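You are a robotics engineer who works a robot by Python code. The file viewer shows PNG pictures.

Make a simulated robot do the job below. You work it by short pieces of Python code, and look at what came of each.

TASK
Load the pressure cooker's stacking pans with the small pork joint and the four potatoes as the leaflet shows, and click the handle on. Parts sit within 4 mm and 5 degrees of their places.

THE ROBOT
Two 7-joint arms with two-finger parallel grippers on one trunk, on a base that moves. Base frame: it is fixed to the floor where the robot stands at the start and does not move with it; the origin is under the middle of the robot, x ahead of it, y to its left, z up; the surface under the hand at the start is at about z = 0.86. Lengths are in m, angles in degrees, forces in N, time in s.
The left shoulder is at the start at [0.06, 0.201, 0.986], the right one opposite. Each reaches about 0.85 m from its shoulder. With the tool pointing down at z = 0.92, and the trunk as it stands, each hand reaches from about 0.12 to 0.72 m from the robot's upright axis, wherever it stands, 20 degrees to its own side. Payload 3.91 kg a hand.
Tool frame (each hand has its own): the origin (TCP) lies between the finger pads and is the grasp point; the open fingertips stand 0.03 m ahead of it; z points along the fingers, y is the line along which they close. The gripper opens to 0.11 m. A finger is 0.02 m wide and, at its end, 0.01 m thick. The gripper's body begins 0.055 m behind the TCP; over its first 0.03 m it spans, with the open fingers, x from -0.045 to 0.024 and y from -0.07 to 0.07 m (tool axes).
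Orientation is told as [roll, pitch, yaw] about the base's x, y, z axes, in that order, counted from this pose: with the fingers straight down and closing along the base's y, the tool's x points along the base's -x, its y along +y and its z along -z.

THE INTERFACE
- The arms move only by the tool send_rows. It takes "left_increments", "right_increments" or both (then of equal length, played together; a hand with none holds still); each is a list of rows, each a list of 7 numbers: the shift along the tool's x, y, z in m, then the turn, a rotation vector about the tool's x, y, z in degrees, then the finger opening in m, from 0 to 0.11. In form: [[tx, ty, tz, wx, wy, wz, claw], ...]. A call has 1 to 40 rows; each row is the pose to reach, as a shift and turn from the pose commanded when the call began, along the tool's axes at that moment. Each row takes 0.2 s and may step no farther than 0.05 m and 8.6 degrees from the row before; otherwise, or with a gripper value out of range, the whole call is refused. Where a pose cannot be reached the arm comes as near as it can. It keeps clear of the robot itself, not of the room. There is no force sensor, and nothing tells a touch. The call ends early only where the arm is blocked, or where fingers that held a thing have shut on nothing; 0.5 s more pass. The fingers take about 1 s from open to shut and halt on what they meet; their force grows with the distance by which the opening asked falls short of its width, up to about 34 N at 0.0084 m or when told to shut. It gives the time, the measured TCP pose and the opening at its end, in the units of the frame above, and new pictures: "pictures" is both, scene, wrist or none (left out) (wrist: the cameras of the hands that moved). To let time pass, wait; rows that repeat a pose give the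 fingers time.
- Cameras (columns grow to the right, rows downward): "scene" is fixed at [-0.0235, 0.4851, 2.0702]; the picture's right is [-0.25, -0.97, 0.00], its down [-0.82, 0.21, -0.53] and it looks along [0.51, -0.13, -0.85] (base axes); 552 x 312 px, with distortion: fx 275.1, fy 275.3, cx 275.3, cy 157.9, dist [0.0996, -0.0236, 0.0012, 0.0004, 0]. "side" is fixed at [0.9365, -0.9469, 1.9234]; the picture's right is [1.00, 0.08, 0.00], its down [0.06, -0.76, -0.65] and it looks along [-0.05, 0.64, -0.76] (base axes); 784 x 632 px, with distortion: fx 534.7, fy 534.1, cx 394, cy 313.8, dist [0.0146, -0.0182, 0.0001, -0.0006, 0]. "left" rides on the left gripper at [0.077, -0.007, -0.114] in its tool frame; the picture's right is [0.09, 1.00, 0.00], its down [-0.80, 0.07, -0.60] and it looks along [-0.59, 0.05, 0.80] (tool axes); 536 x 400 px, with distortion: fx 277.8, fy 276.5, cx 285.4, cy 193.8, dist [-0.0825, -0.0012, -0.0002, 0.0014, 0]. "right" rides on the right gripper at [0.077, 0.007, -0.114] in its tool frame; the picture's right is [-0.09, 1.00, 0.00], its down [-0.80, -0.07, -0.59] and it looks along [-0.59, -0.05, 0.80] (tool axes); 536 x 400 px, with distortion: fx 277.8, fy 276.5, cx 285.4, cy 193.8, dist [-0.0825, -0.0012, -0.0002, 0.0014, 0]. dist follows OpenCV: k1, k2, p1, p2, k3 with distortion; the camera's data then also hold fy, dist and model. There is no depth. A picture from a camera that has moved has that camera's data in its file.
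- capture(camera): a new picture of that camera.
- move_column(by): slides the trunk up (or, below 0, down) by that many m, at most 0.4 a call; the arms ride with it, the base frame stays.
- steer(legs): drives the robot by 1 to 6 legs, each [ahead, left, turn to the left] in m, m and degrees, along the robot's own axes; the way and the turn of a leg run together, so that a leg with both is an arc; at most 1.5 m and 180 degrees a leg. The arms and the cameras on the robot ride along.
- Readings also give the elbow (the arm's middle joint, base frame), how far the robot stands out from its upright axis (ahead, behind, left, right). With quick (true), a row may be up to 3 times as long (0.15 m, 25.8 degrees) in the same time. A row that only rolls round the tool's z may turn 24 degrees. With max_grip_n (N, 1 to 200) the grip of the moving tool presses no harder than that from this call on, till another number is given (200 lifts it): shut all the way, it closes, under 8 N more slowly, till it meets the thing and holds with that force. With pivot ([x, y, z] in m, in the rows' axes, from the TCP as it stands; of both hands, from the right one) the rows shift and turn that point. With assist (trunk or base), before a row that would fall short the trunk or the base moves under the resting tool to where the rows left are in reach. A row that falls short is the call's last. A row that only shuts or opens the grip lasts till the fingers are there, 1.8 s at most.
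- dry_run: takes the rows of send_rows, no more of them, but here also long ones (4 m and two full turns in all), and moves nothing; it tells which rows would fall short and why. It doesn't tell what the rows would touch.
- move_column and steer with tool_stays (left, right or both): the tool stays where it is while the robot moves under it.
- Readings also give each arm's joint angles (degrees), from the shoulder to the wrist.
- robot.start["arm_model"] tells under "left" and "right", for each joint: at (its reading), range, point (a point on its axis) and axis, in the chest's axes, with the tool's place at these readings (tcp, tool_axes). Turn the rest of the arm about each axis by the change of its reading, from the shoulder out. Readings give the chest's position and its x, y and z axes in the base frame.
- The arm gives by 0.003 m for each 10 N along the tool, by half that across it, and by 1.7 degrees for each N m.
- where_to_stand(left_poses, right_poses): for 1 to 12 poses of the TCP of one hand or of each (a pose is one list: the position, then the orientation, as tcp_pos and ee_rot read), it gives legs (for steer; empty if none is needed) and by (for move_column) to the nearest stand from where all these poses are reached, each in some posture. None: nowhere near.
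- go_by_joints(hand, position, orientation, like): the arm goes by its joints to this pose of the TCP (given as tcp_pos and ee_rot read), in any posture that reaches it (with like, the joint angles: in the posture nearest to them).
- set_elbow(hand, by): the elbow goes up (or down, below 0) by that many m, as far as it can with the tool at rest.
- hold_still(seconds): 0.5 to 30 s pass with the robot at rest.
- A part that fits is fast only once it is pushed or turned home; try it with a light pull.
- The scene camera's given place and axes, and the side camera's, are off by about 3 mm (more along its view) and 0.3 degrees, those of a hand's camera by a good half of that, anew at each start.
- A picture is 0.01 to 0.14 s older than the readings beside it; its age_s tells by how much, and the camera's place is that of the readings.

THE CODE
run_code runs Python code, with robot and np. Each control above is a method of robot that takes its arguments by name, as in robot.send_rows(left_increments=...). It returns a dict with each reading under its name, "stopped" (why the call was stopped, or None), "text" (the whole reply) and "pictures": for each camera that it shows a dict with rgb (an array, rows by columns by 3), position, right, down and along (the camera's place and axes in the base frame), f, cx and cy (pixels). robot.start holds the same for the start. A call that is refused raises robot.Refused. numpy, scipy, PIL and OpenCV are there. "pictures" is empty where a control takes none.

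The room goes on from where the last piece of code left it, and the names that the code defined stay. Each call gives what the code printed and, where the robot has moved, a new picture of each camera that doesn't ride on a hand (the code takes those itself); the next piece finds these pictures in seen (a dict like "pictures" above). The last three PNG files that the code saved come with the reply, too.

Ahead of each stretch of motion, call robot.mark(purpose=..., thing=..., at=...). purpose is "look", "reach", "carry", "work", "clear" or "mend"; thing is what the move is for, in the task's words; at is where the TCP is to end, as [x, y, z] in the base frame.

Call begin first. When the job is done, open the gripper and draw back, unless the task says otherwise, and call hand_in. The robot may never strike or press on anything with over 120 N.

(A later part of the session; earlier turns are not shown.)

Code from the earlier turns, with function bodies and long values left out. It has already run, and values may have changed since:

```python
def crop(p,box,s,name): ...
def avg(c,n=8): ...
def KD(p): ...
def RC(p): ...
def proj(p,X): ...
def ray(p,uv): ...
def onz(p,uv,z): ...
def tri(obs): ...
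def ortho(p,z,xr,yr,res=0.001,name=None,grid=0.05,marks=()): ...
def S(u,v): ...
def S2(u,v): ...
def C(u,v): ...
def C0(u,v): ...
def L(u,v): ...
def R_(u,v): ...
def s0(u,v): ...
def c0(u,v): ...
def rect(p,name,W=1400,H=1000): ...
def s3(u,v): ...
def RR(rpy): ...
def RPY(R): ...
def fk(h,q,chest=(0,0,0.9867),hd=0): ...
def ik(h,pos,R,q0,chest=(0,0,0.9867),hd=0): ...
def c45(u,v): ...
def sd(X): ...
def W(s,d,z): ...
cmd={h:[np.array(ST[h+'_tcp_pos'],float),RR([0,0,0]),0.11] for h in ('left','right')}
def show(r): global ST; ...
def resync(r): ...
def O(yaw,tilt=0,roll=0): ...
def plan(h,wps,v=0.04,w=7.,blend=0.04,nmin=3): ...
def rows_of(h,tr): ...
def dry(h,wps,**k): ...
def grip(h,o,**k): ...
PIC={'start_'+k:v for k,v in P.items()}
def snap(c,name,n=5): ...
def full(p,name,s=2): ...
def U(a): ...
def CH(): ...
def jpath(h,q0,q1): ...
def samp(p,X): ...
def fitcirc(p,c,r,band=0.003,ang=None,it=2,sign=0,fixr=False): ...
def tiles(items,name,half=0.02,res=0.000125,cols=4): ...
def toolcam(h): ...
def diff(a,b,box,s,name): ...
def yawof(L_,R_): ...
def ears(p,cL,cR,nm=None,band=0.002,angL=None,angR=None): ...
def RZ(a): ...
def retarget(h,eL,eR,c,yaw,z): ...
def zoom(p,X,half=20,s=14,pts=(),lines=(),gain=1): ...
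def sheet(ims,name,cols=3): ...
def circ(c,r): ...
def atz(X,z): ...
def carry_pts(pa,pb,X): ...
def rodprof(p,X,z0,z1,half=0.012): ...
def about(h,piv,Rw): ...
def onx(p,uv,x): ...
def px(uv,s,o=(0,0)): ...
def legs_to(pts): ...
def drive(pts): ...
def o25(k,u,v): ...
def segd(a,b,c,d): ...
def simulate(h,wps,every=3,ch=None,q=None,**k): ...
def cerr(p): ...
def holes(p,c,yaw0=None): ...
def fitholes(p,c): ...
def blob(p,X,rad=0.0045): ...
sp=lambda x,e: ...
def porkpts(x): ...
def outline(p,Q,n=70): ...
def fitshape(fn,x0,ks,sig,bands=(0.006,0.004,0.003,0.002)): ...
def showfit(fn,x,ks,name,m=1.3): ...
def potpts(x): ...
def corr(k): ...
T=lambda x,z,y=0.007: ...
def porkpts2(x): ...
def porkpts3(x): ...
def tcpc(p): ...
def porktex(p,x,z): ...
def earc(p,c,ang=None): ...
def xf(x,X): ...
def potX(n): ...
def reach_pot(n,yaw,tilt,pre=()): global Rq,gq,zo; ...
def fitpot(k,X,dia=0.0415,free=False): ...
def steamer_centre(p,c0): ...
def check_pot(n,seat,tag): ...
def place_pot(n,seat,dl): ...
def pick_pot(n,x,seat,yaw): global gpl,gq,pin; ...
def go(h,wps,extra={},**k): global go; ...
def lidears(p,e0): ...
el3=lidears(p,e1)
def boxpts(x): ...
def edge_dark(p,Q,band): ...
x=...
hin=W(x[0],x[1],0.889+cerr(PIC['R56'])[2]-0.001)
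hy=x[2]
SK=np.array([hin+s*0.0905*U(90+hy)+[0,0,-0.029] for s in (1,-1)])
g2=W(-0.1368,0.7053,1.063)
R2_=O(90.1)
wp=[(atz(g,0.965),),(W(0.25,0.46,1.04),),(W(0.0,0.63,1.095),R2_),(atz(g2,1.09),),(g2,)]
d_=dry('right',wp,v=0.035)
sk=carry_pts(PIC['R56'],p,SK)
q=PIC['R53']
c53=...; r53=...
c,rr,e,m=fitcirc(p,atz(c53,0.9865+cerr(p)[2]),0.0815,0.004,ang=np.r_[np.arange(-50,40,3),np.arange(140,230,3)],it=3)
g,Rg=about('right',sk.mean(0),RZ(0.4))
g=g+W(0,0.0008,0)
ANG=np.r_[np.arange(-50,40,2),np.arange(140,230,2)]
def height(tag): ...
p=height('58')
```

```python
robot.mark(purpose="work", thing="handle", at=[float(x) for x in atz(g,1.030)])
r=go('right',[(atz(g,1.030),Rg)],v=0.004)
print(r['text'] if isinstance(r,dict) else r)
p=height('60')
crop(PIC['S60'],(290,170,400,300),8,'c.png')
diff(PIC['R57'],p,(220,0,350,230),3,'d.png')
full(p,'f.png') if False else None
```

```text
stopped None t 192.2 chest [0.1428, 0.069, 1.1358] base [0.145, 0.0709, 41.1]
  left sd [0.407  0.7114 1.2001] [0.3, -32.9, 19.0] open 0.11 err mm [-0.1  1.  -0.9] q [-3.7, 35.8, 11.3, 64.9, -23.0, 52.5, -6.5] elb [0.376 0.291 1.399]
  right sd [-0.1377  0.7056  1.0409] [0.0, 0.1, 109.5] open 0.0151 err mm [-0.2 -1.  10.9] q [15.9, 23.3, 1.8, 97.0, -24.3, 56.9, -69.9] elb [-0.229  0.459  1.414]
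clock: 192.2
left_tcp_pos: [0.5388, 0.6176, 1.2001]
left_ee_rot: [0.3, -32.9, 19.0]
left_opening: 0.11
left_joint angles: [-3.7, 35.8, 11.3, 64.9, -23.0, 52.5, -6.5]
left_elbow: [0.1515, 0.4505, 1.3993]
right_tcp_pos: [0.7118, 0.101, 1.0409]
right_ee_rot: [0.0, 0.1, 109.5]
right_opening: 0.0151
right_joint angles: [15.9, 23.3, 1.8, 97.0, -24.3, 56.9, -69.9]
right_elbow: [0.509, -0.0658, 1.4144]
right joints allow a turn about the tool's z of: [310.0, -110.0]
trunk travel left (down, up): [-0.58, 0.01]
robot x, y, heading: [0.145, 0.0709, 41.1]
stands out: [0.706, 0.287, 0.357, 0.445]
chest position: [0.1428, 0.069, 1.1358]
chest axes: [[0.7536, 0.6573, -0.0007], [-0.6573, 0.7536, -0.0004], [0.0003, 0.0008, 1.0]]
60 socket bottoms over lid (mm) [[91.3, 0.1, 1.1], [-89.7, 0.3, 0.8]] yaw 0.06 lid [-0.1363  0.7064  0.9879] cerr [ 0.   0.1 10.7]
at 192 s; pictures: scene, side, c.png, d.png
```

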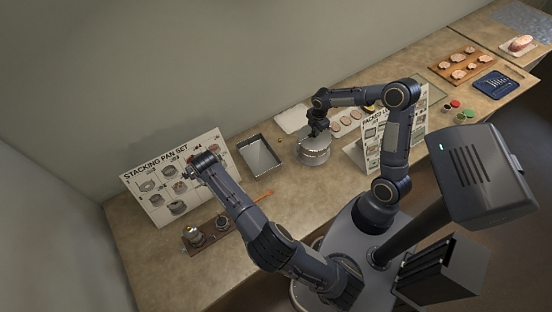

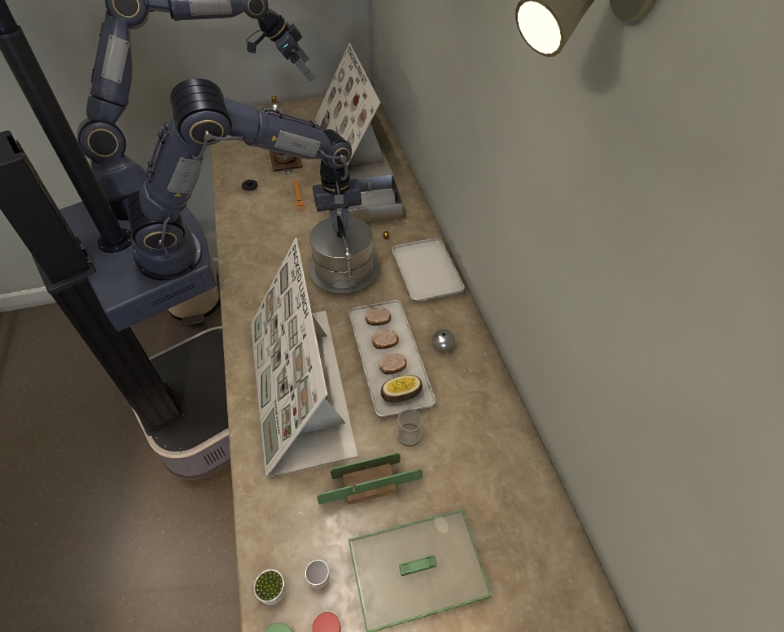

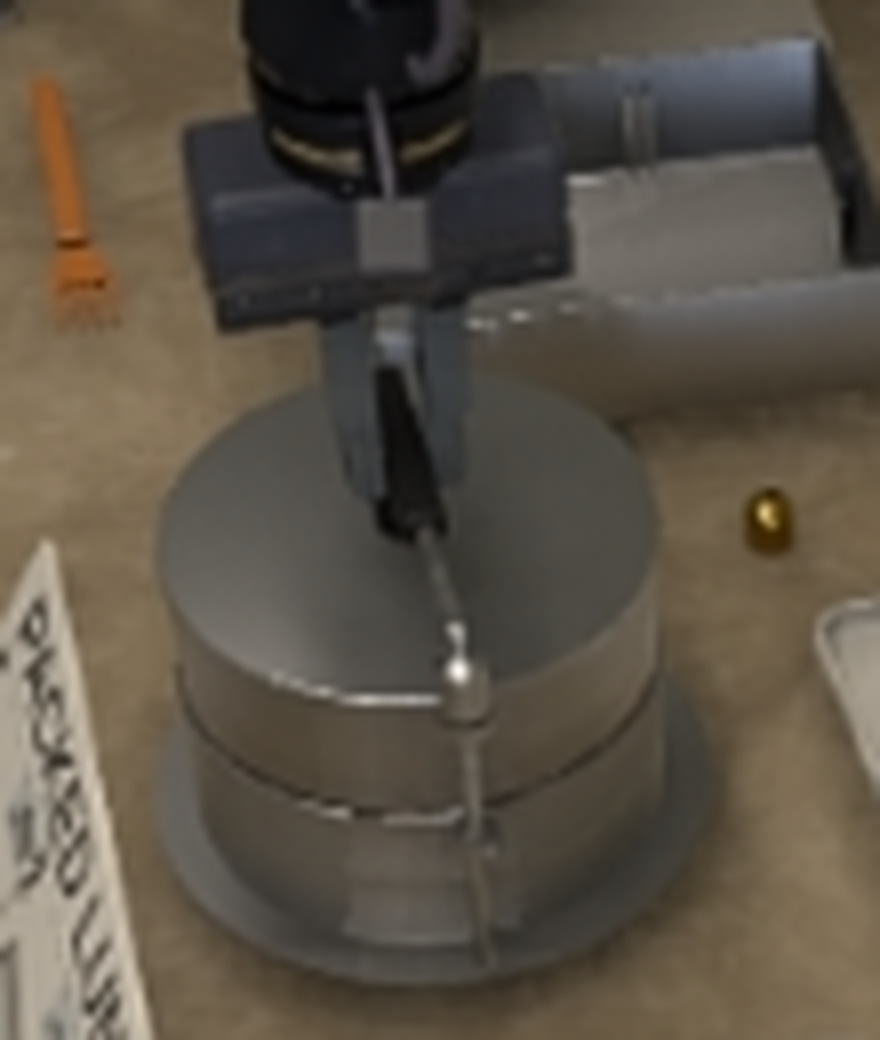

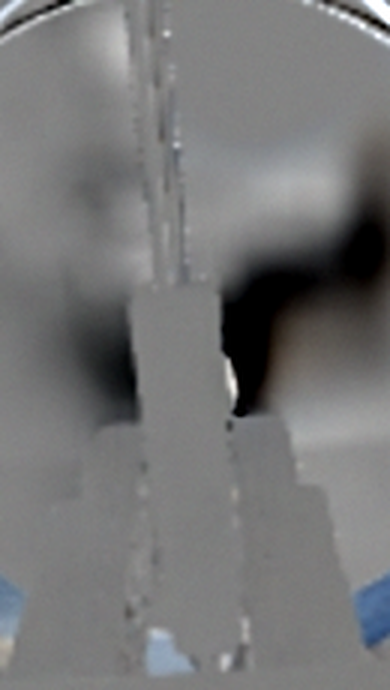

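```python
print(sk, SK)
from PIL import Image
ims=[Image.fromarray(PIC[k]['rgb']).crop((330,240,366,280)).resize((36*16,40*16),Image.BICUBIC) for k in ['S57','S59','S60']]
W_=sum(i.width for i in ims); im=Image.new('RGB',(W_,ims[0].height)); x=0
for i in ims: im.paste(i,(x,0)); x+=i.width
im.save('a.png')
Image.fromarray(PIC['R60']['rgb']).resize((1072,800),Image.BICUBIC).save('b.png')
pl=snap('left','L60'); Image.fromarray(pl['rgb']).resize((1072,800),Image.BICUBIC).save('l.png')
```

```text
[[0.6815 0.1887 1.0127]
 [0.7398 0.0173 1.0123]] [[0.2263 0.6211 0.8601]
 [0.2737 0.4465 0.8601]]
at 192 s; pictures: a.png, b.png, l.png
```

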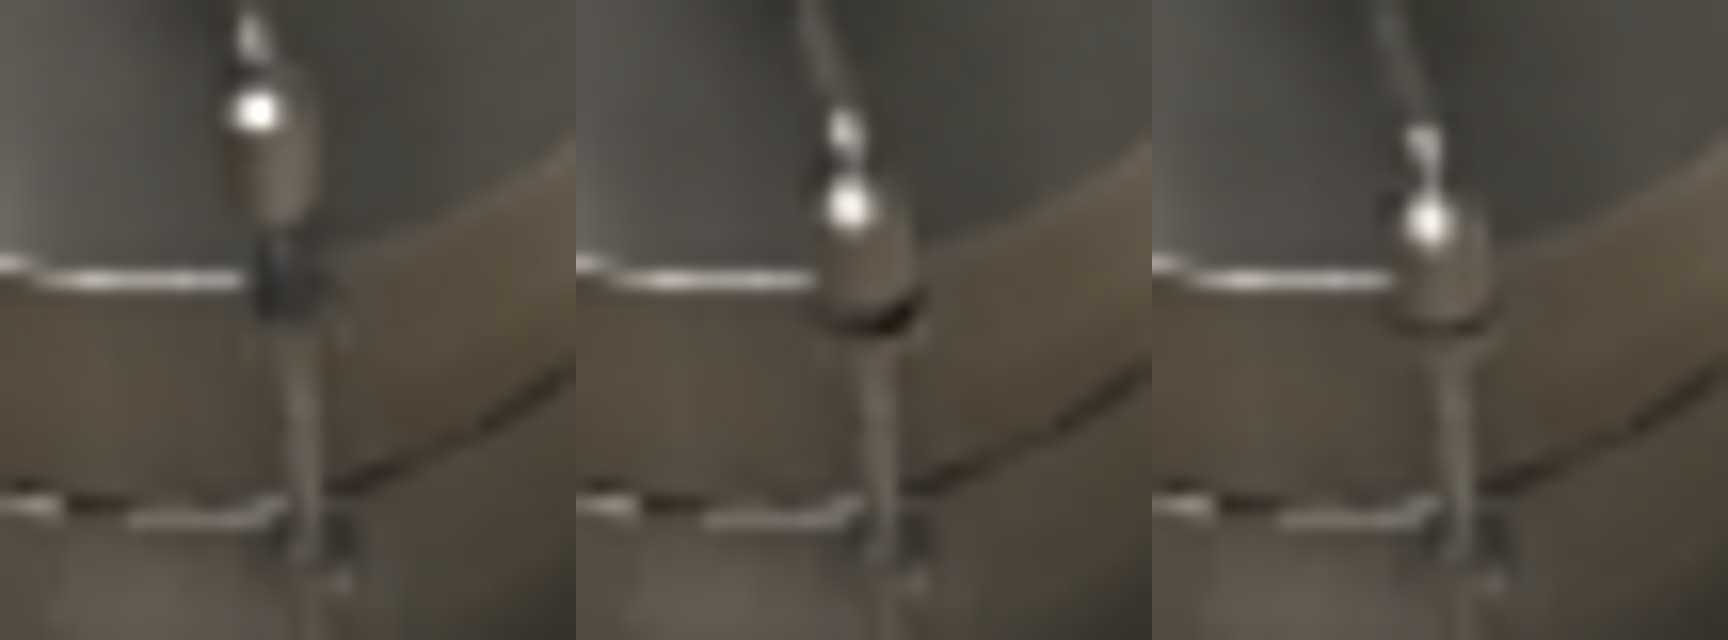

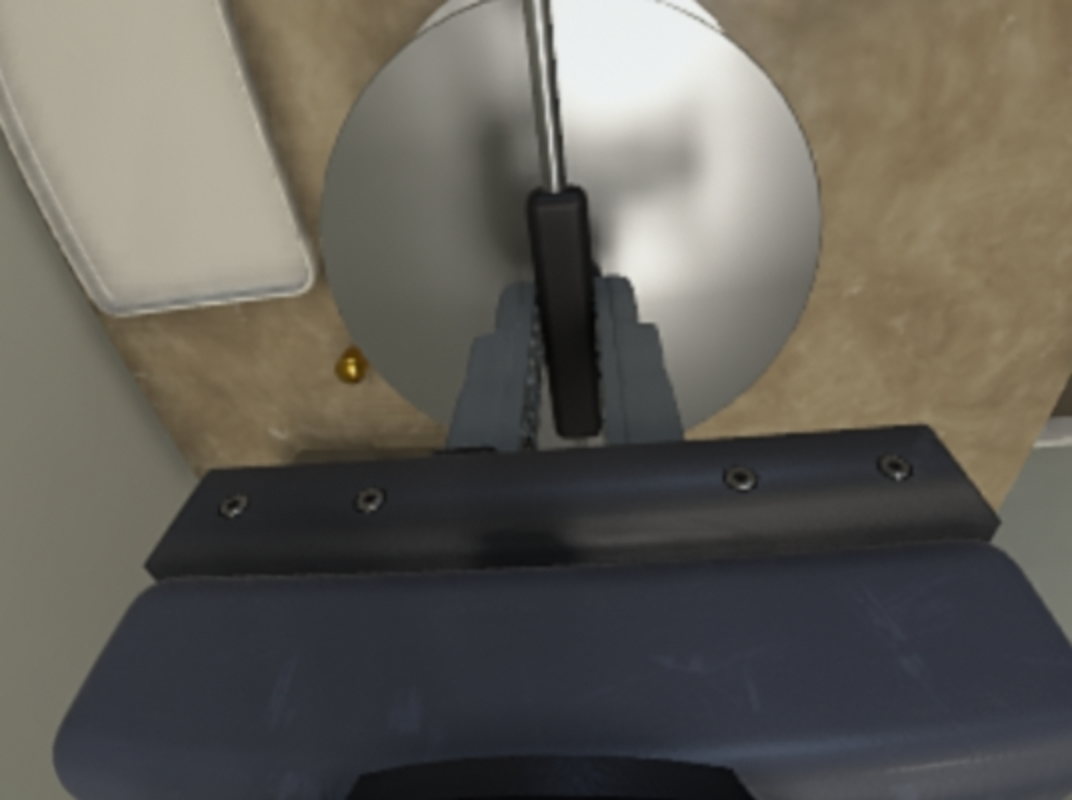

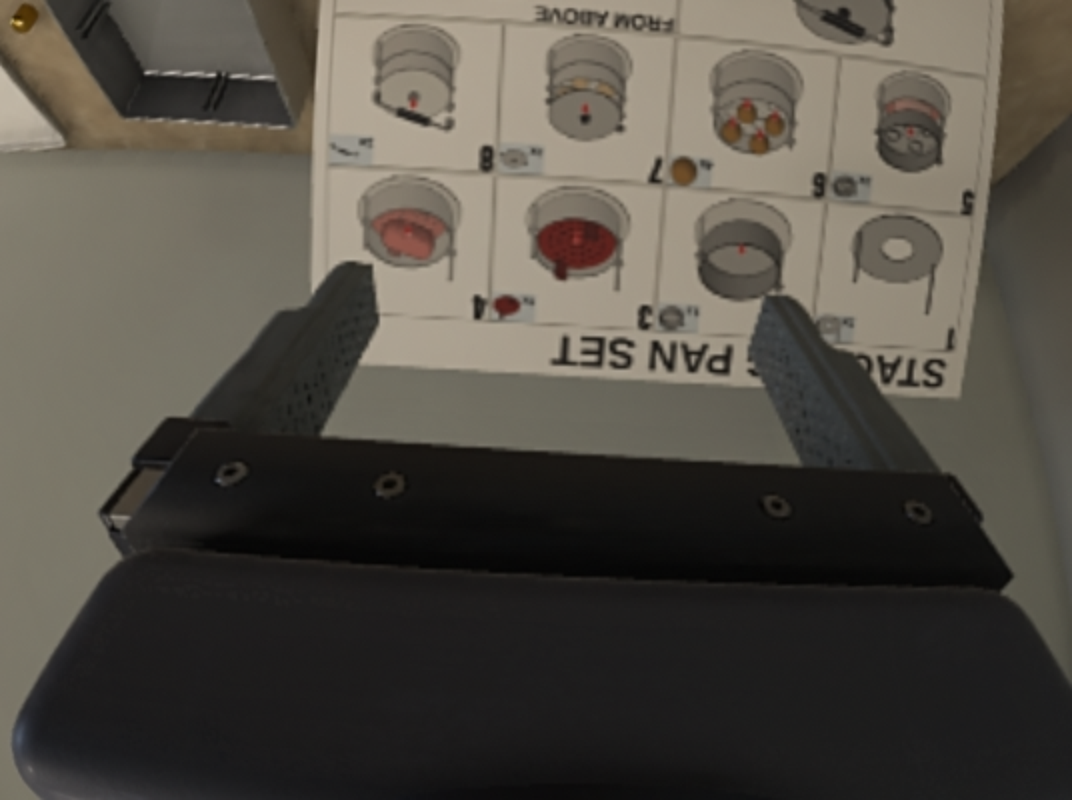

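```python
robot.mark(purpose="work", thing="handle", at=[float(x) for x in atz(g,1.043)])
r=go('right',[(atz(g,1.043),Rg)],v=0.005)
p=height('61')
ims=[Image.fromarray(PIC[k]['rgb']).crop((325,240,371,298)).resize((46*12,58*12),Image.BICUBIC) for k in ['S59','S60','S61']]
sheet(ims,'a.png')
diff(PIC['R60'],p,(0,0,536,260),2,'d.png')
diff(PIC['S60'],PIC['S61'],(290,170,400,300),8,'c.png')
```

```text
stopped None t 193.3 chest [0.1445, 0.0688, 1.1357] base [0.145, 0.071, 41.1]
  left sd [0.4068 0.7125 1.2008] [0.3, -32.9, 19.0] open 0.11 err mm [ 1.   1.1 -0.2] q [-3.8, 35.6, 11.4, 64.9, -23.0, 52.6, -6.5] elb [0.375 0.29  1.396]
  right sd [-0.1378  0.7057  1.0409] [0.1, 0.1, 109.5] open 0.0151 err mm [-0.1 -1.  -2.1] q [15.8, 22.9, 1.8, 97.3, -24.3, 57.1, -69.7] elb [-0.23   0.459  1.416]
61 socket bottoms over lid (mm) [[91.3, 0.3, 1.2], [-89.7, 0.4, 0.8]] yaw 0.04 lid [-0.1367  0.7059  0.987 ] cerr [-0.6  0.5 -3.2]
at 193 s; pictures: scene, side, a.png, d.png, c.png
```

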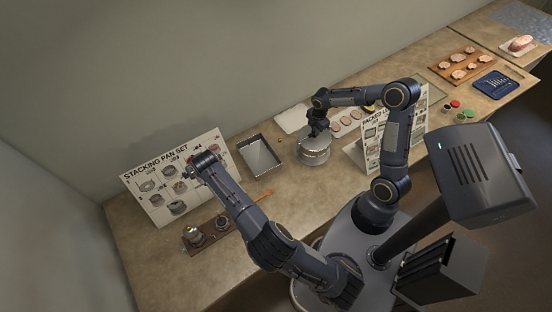

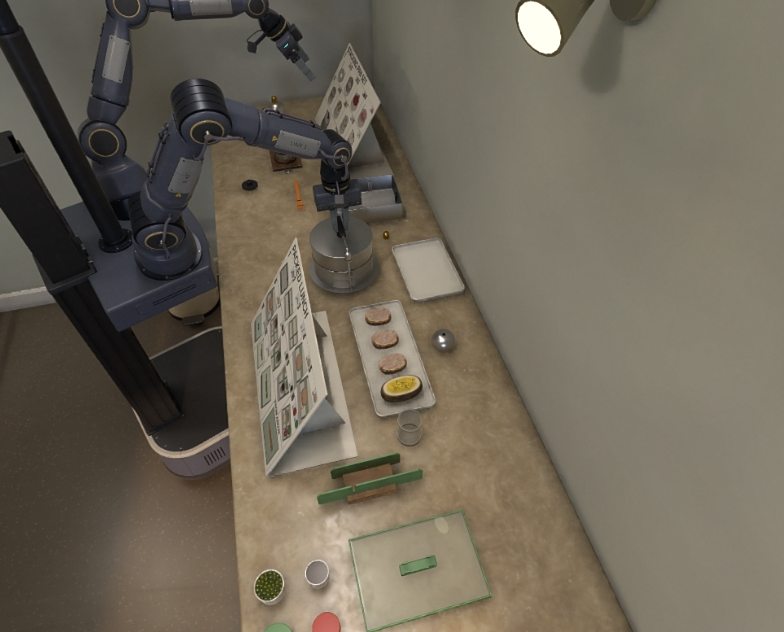

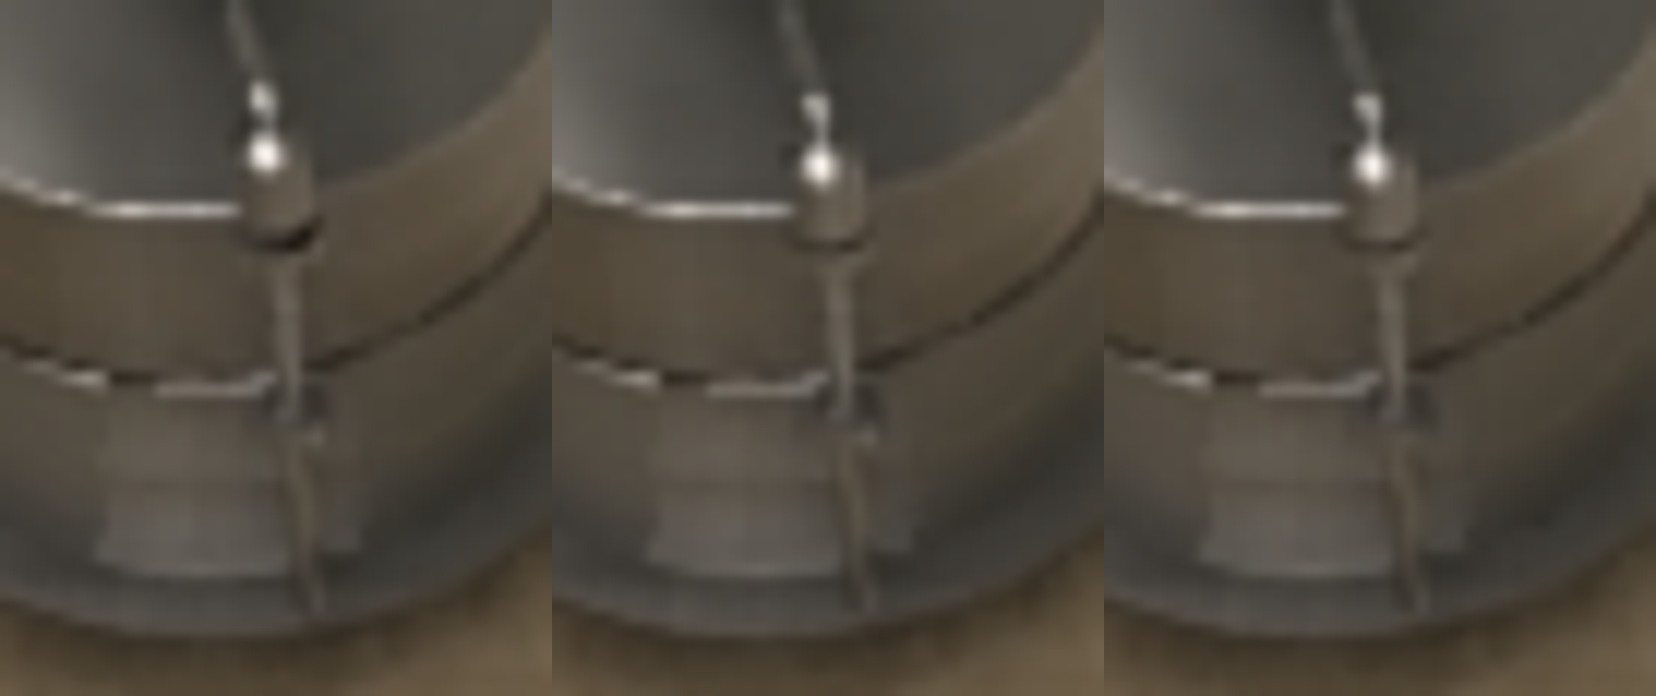

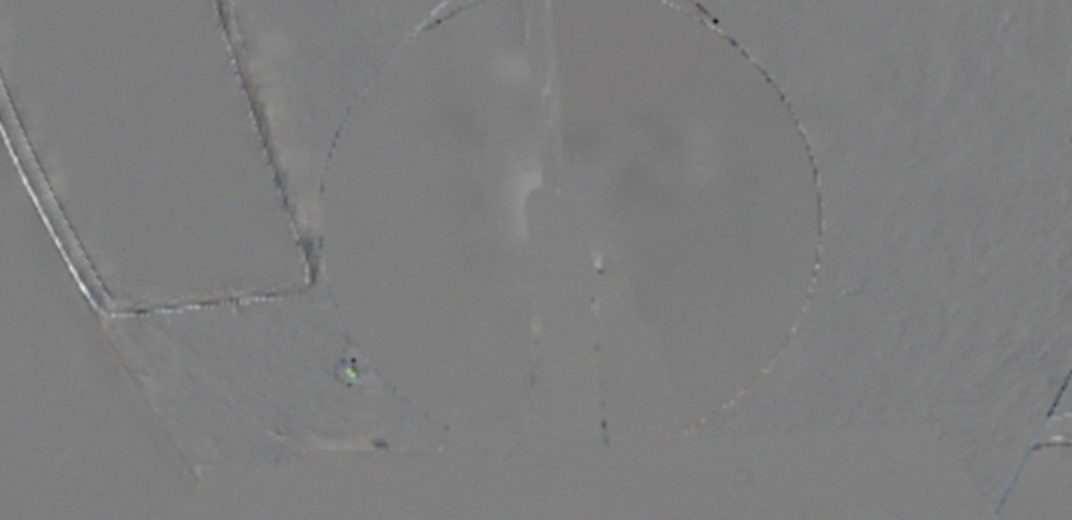

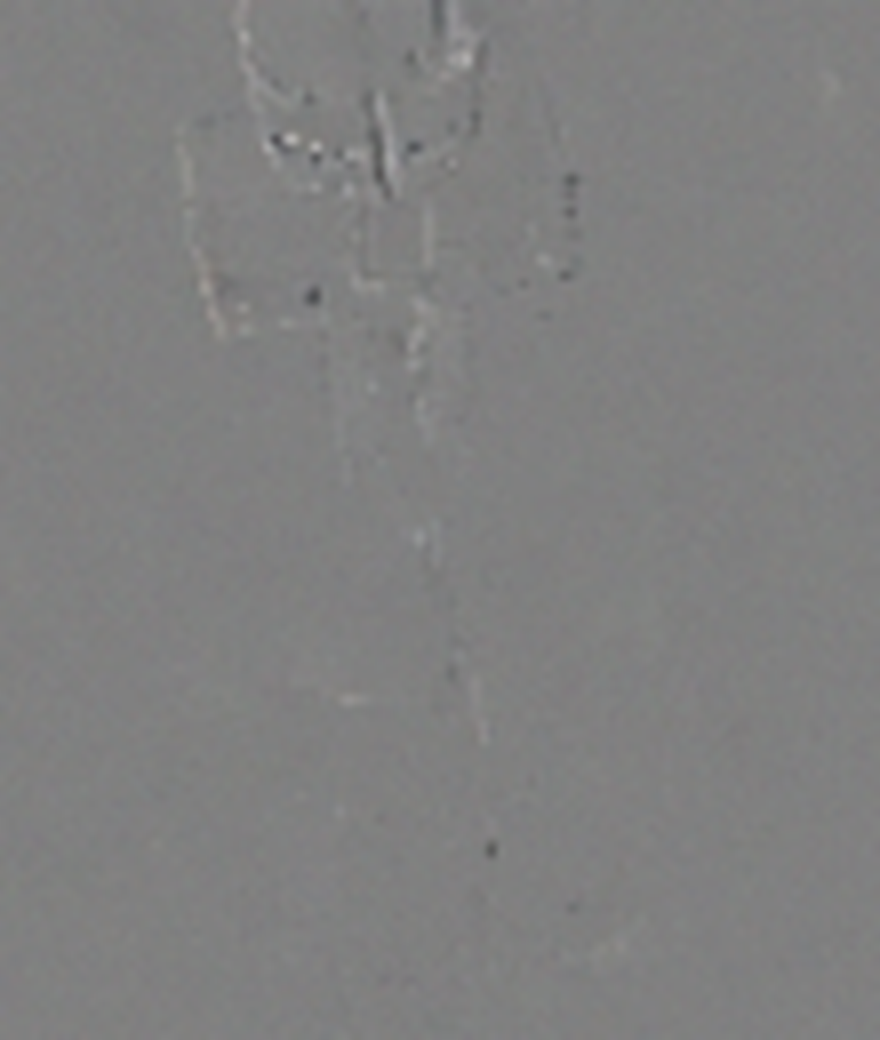

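```python
end=W(-0.125,0.69,1.20)
print(dry('right',[(atz(g,1.10),Rg,0.05),(end,Rg,0.05)]))
```

```text
every row is in reach
{'stopped': None, 'text': 'every row is in reach', 'every row is in reach': '', 'pictures': {}}
at 193 s; pictures: scene, side
```

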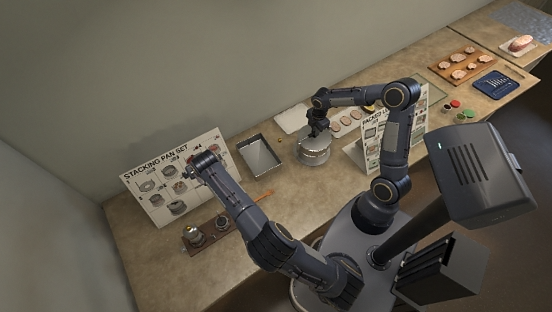

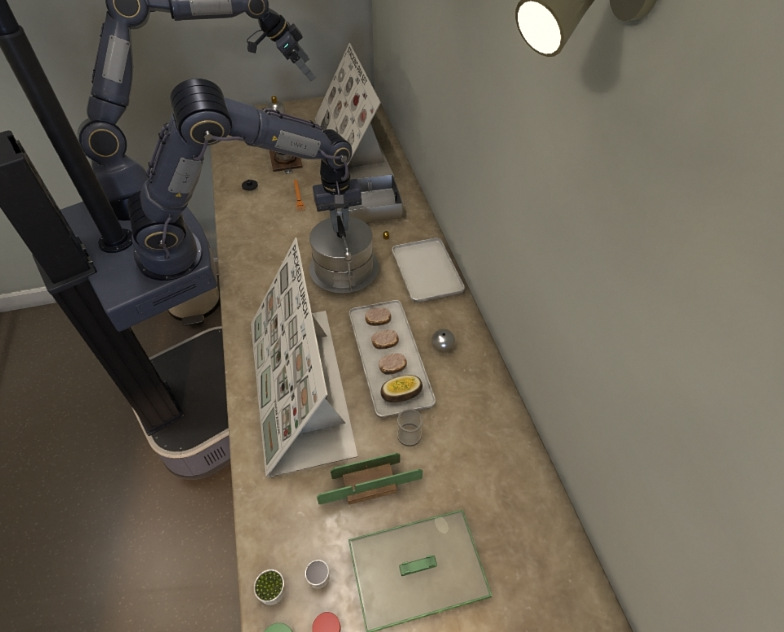

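```python
robot.mark(purpose="clear", thing="handle", at=[float(x) for x in end])
tr=[(atz(g,1.040),Rg,0.05)]*3
r=robot.send_rows(right_increments=rows_of('right',tr)); cmd['right']=list(tr[-1]); show(r)
if r['right_opening']>0.03 and not r['stopped']:
    r=go('right',[(atz(g,1.10),Rg,0.07),(end,Rg,0.09)])
p=snap('right','R62'); snap('side','S62'); snap('scene','C62')
full(p,'b.png')
crop(PIC['S62'],(290,170,400,300),8,'c.png')
crop(PIC['C62'],(280,100,350,175),12,'a.png')
```

```text
stopped None t 194.2 chest [0.1442, 0.069, 1.1361] base [0.145, 0.071, 41.1]
  left sd [0.407  0.7121 1.2008] [0.3, -32.9, 19.0] open 0.11 err mm [ 0.6  1.2 -0.2] q [-3.8, 35.5, 11.3, 65.1, -23.0, 52.5, -6.5] elb [0.375 0.29  1.396]
  right sd [-0.1376  0.7049  1.0406] [0.2, 0.0, 109.6] open 0.0501 err mm [-0.9 -1.1  0.6] q [15.9, 23.0, 1.8, 97.2, -24.2, 57.2, -69.9] elb [-0.23   0.459  1.416]
stopped None t 196.0 chest [0.1443, 0.069, 1.1369] base [0.145, 0.071, 41.1]
  left sd [0.407  0.7121 1.2007] [0.3, -32.9, 19.0] open 0.11 err mm [ 0.6  1.2 -0.3] q [-3.8, 35.6, 11.3, 65.0, -23.0, 52.5, -6.5] elb [0.375 0.29  1.396]
  right sd [-0.1263  0.6875  1.2008] [0.1, 0.0, 109.5] open 0.0888 err mm [-2.  -2.   0.8] q [9.0, 11.7, 5.6, 84.5, -21.4, 83.1, -69.6] elb [-0.234  0.396  1.444]
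at 196 s; pictures: scene, side, b.png, c.png, a.png
```

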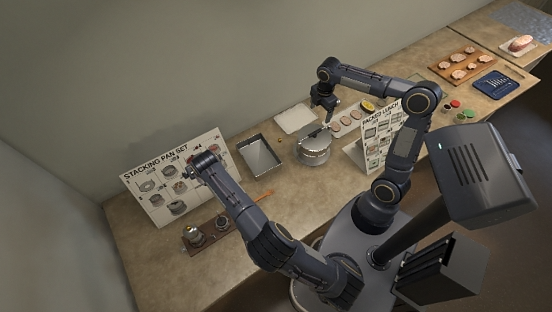

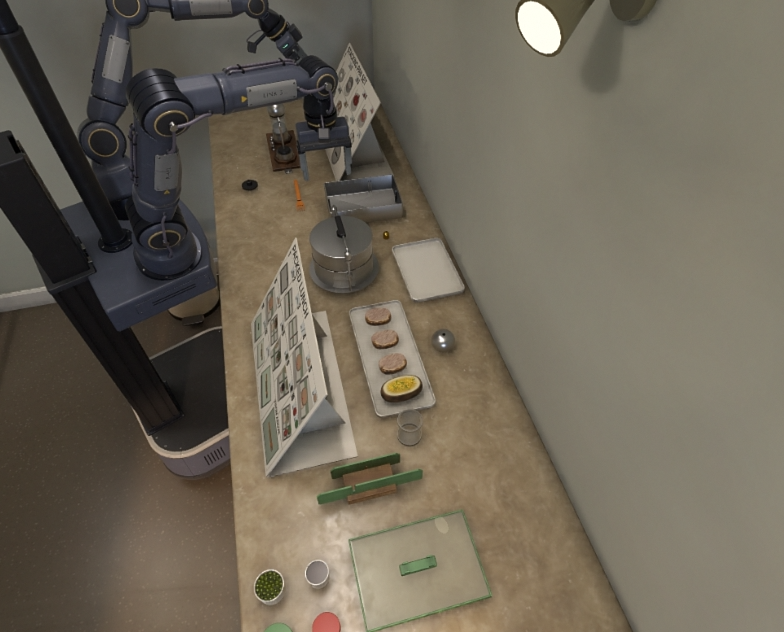

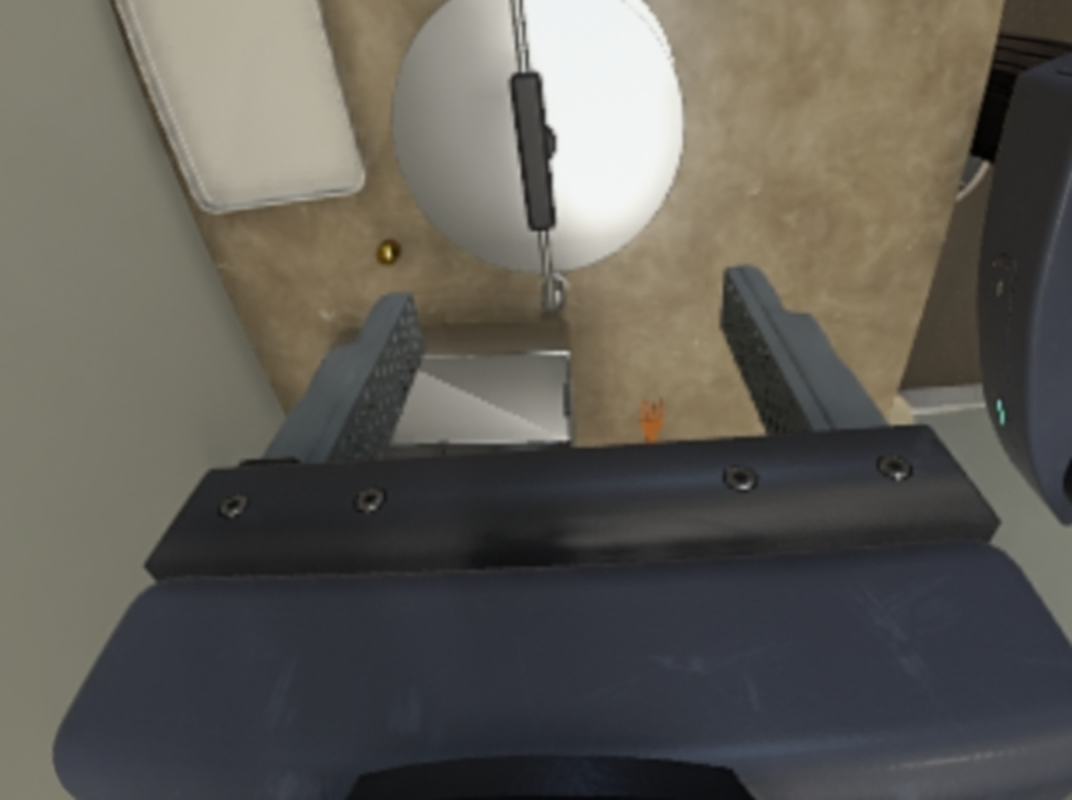

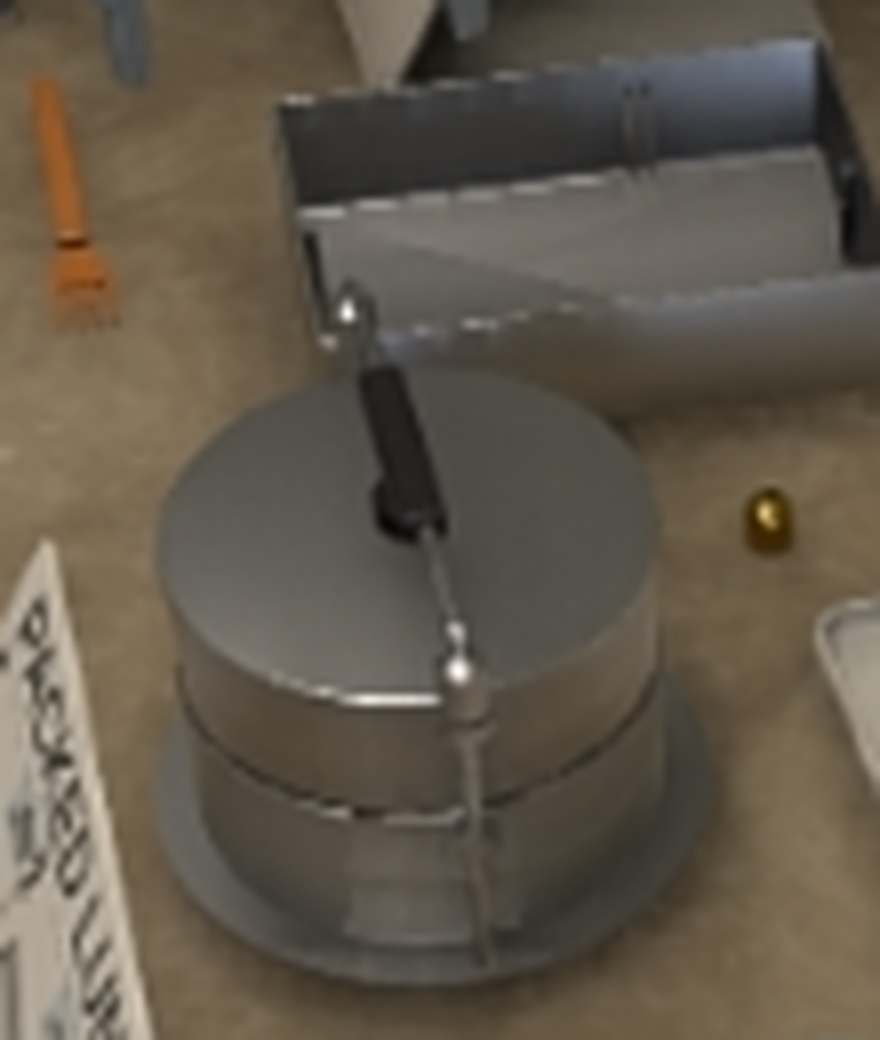

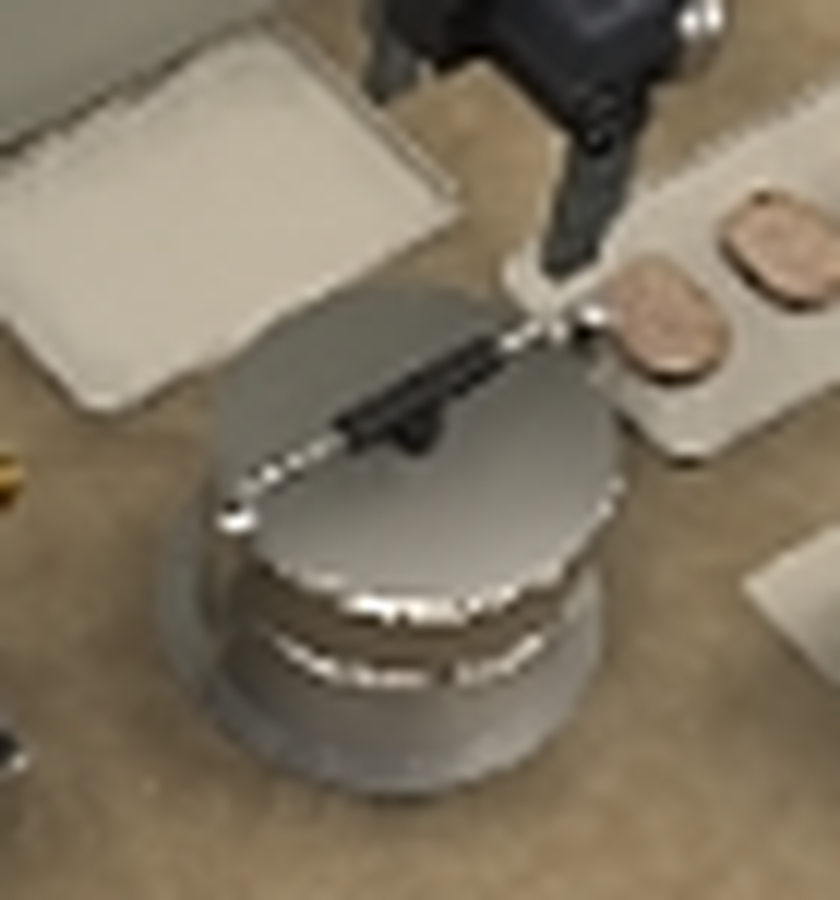

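```python
st=robot.start['pictures']
print(list(st))
sheet([Image.fromarray(st['side']['rgb']),Image.fromarray(PIC['S62']['rgb'])],'a.png',cols=2)
diff(st['side'],PIC['S62'],(180,20,620,632),2,'d.png')
diff(st['scene'],PIC['C62'],(0,0,552,312),2,'c.png')
a=PIC['S61']['rgb'][245:295,305:380].astype(float); b=PIC['S62']['rgb'][245:295,305:380].astype(float)
import cv2
print('stack shift px after release',cv2.phaseCorrelate(a.mean(2),b.mean(2)))
```

```text
['scene', 'right', 'left', 'side']
stack shift px after release ((0.5060906155407281, -0.14956448247212606), 0.9061632995519022)
at 196 s; pictures: a.png, d.png, c.png
```

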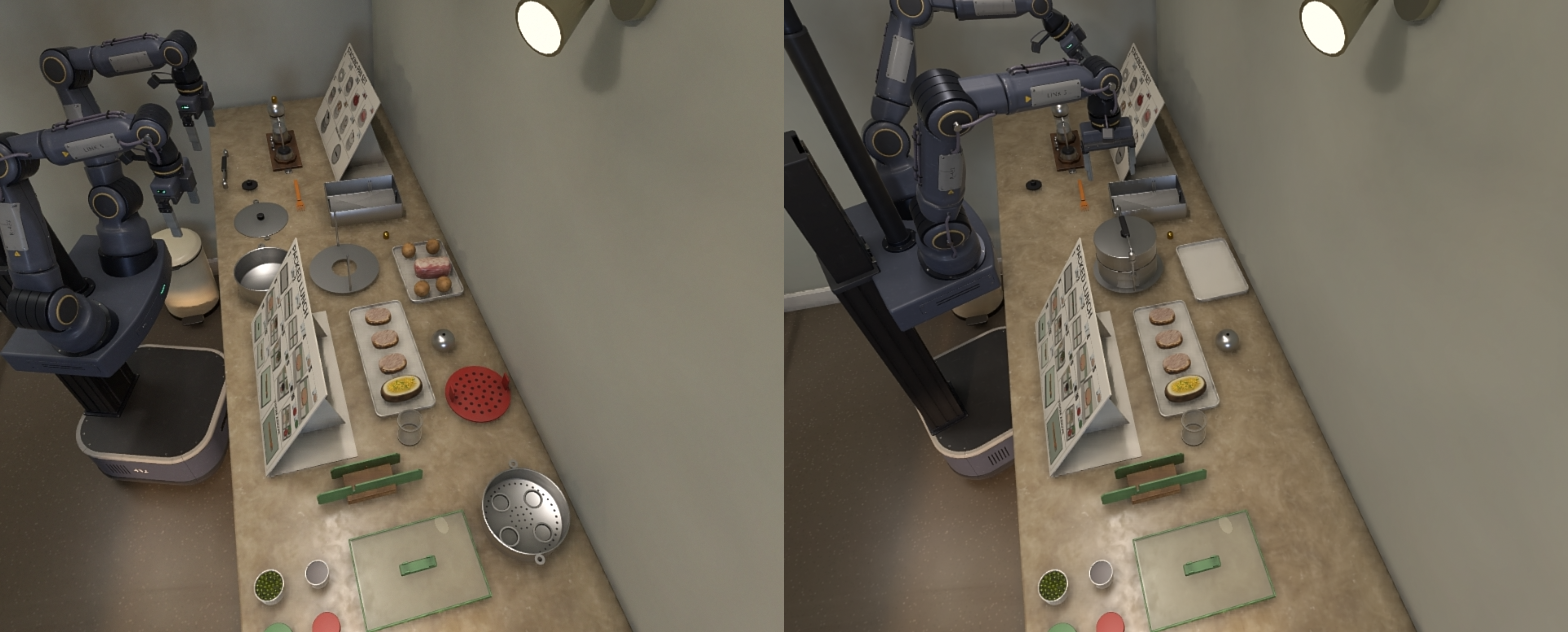

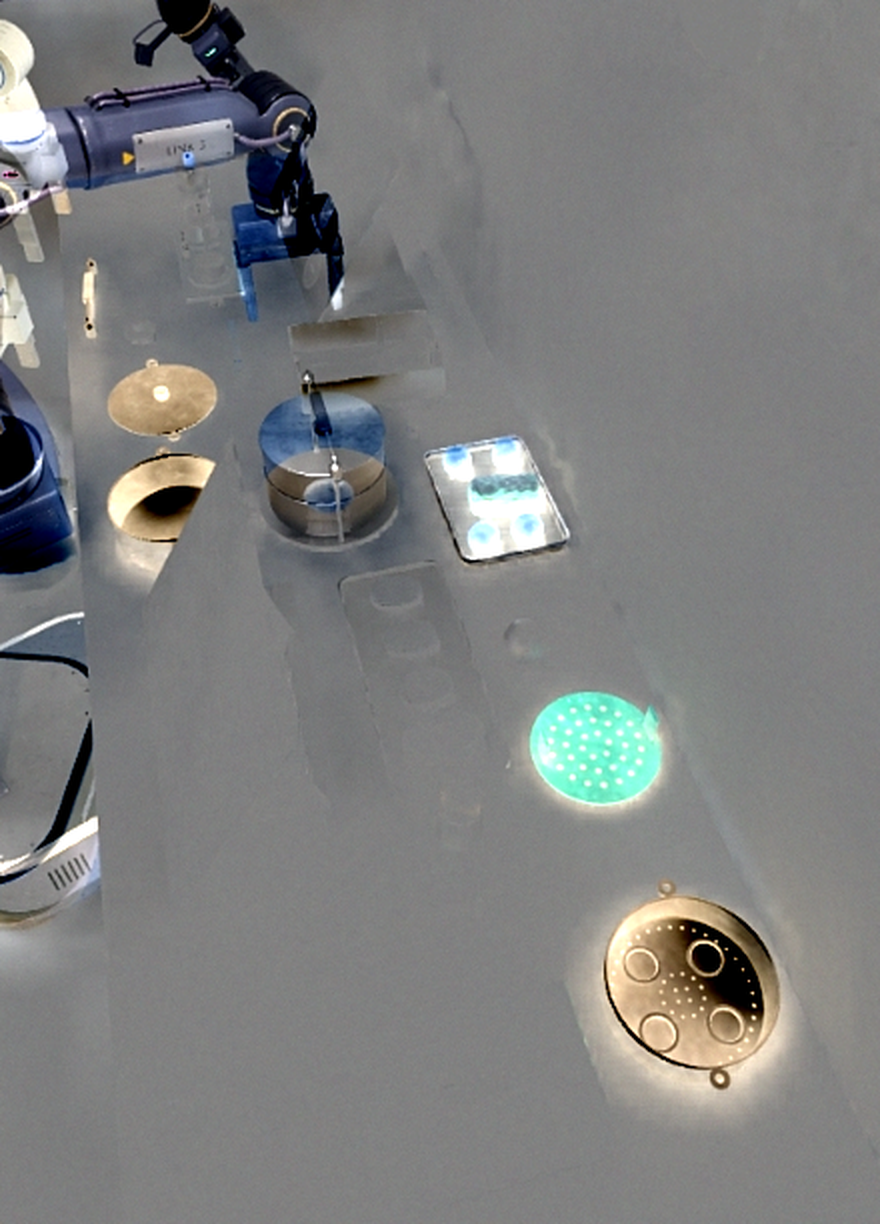

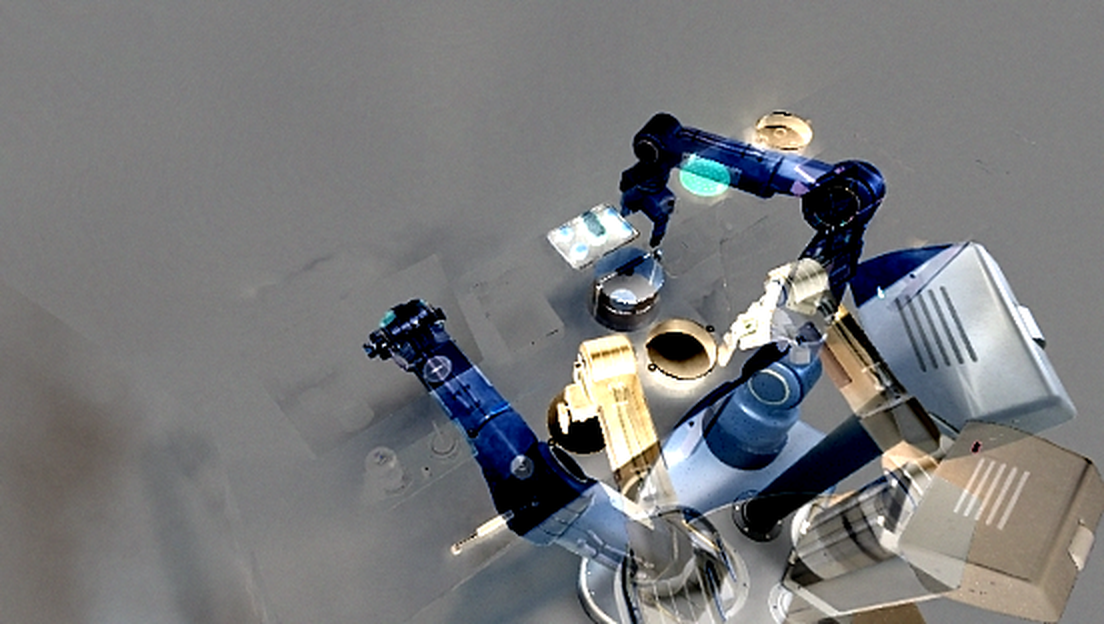

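Request:
hand_in()

```text
Handed in.
```

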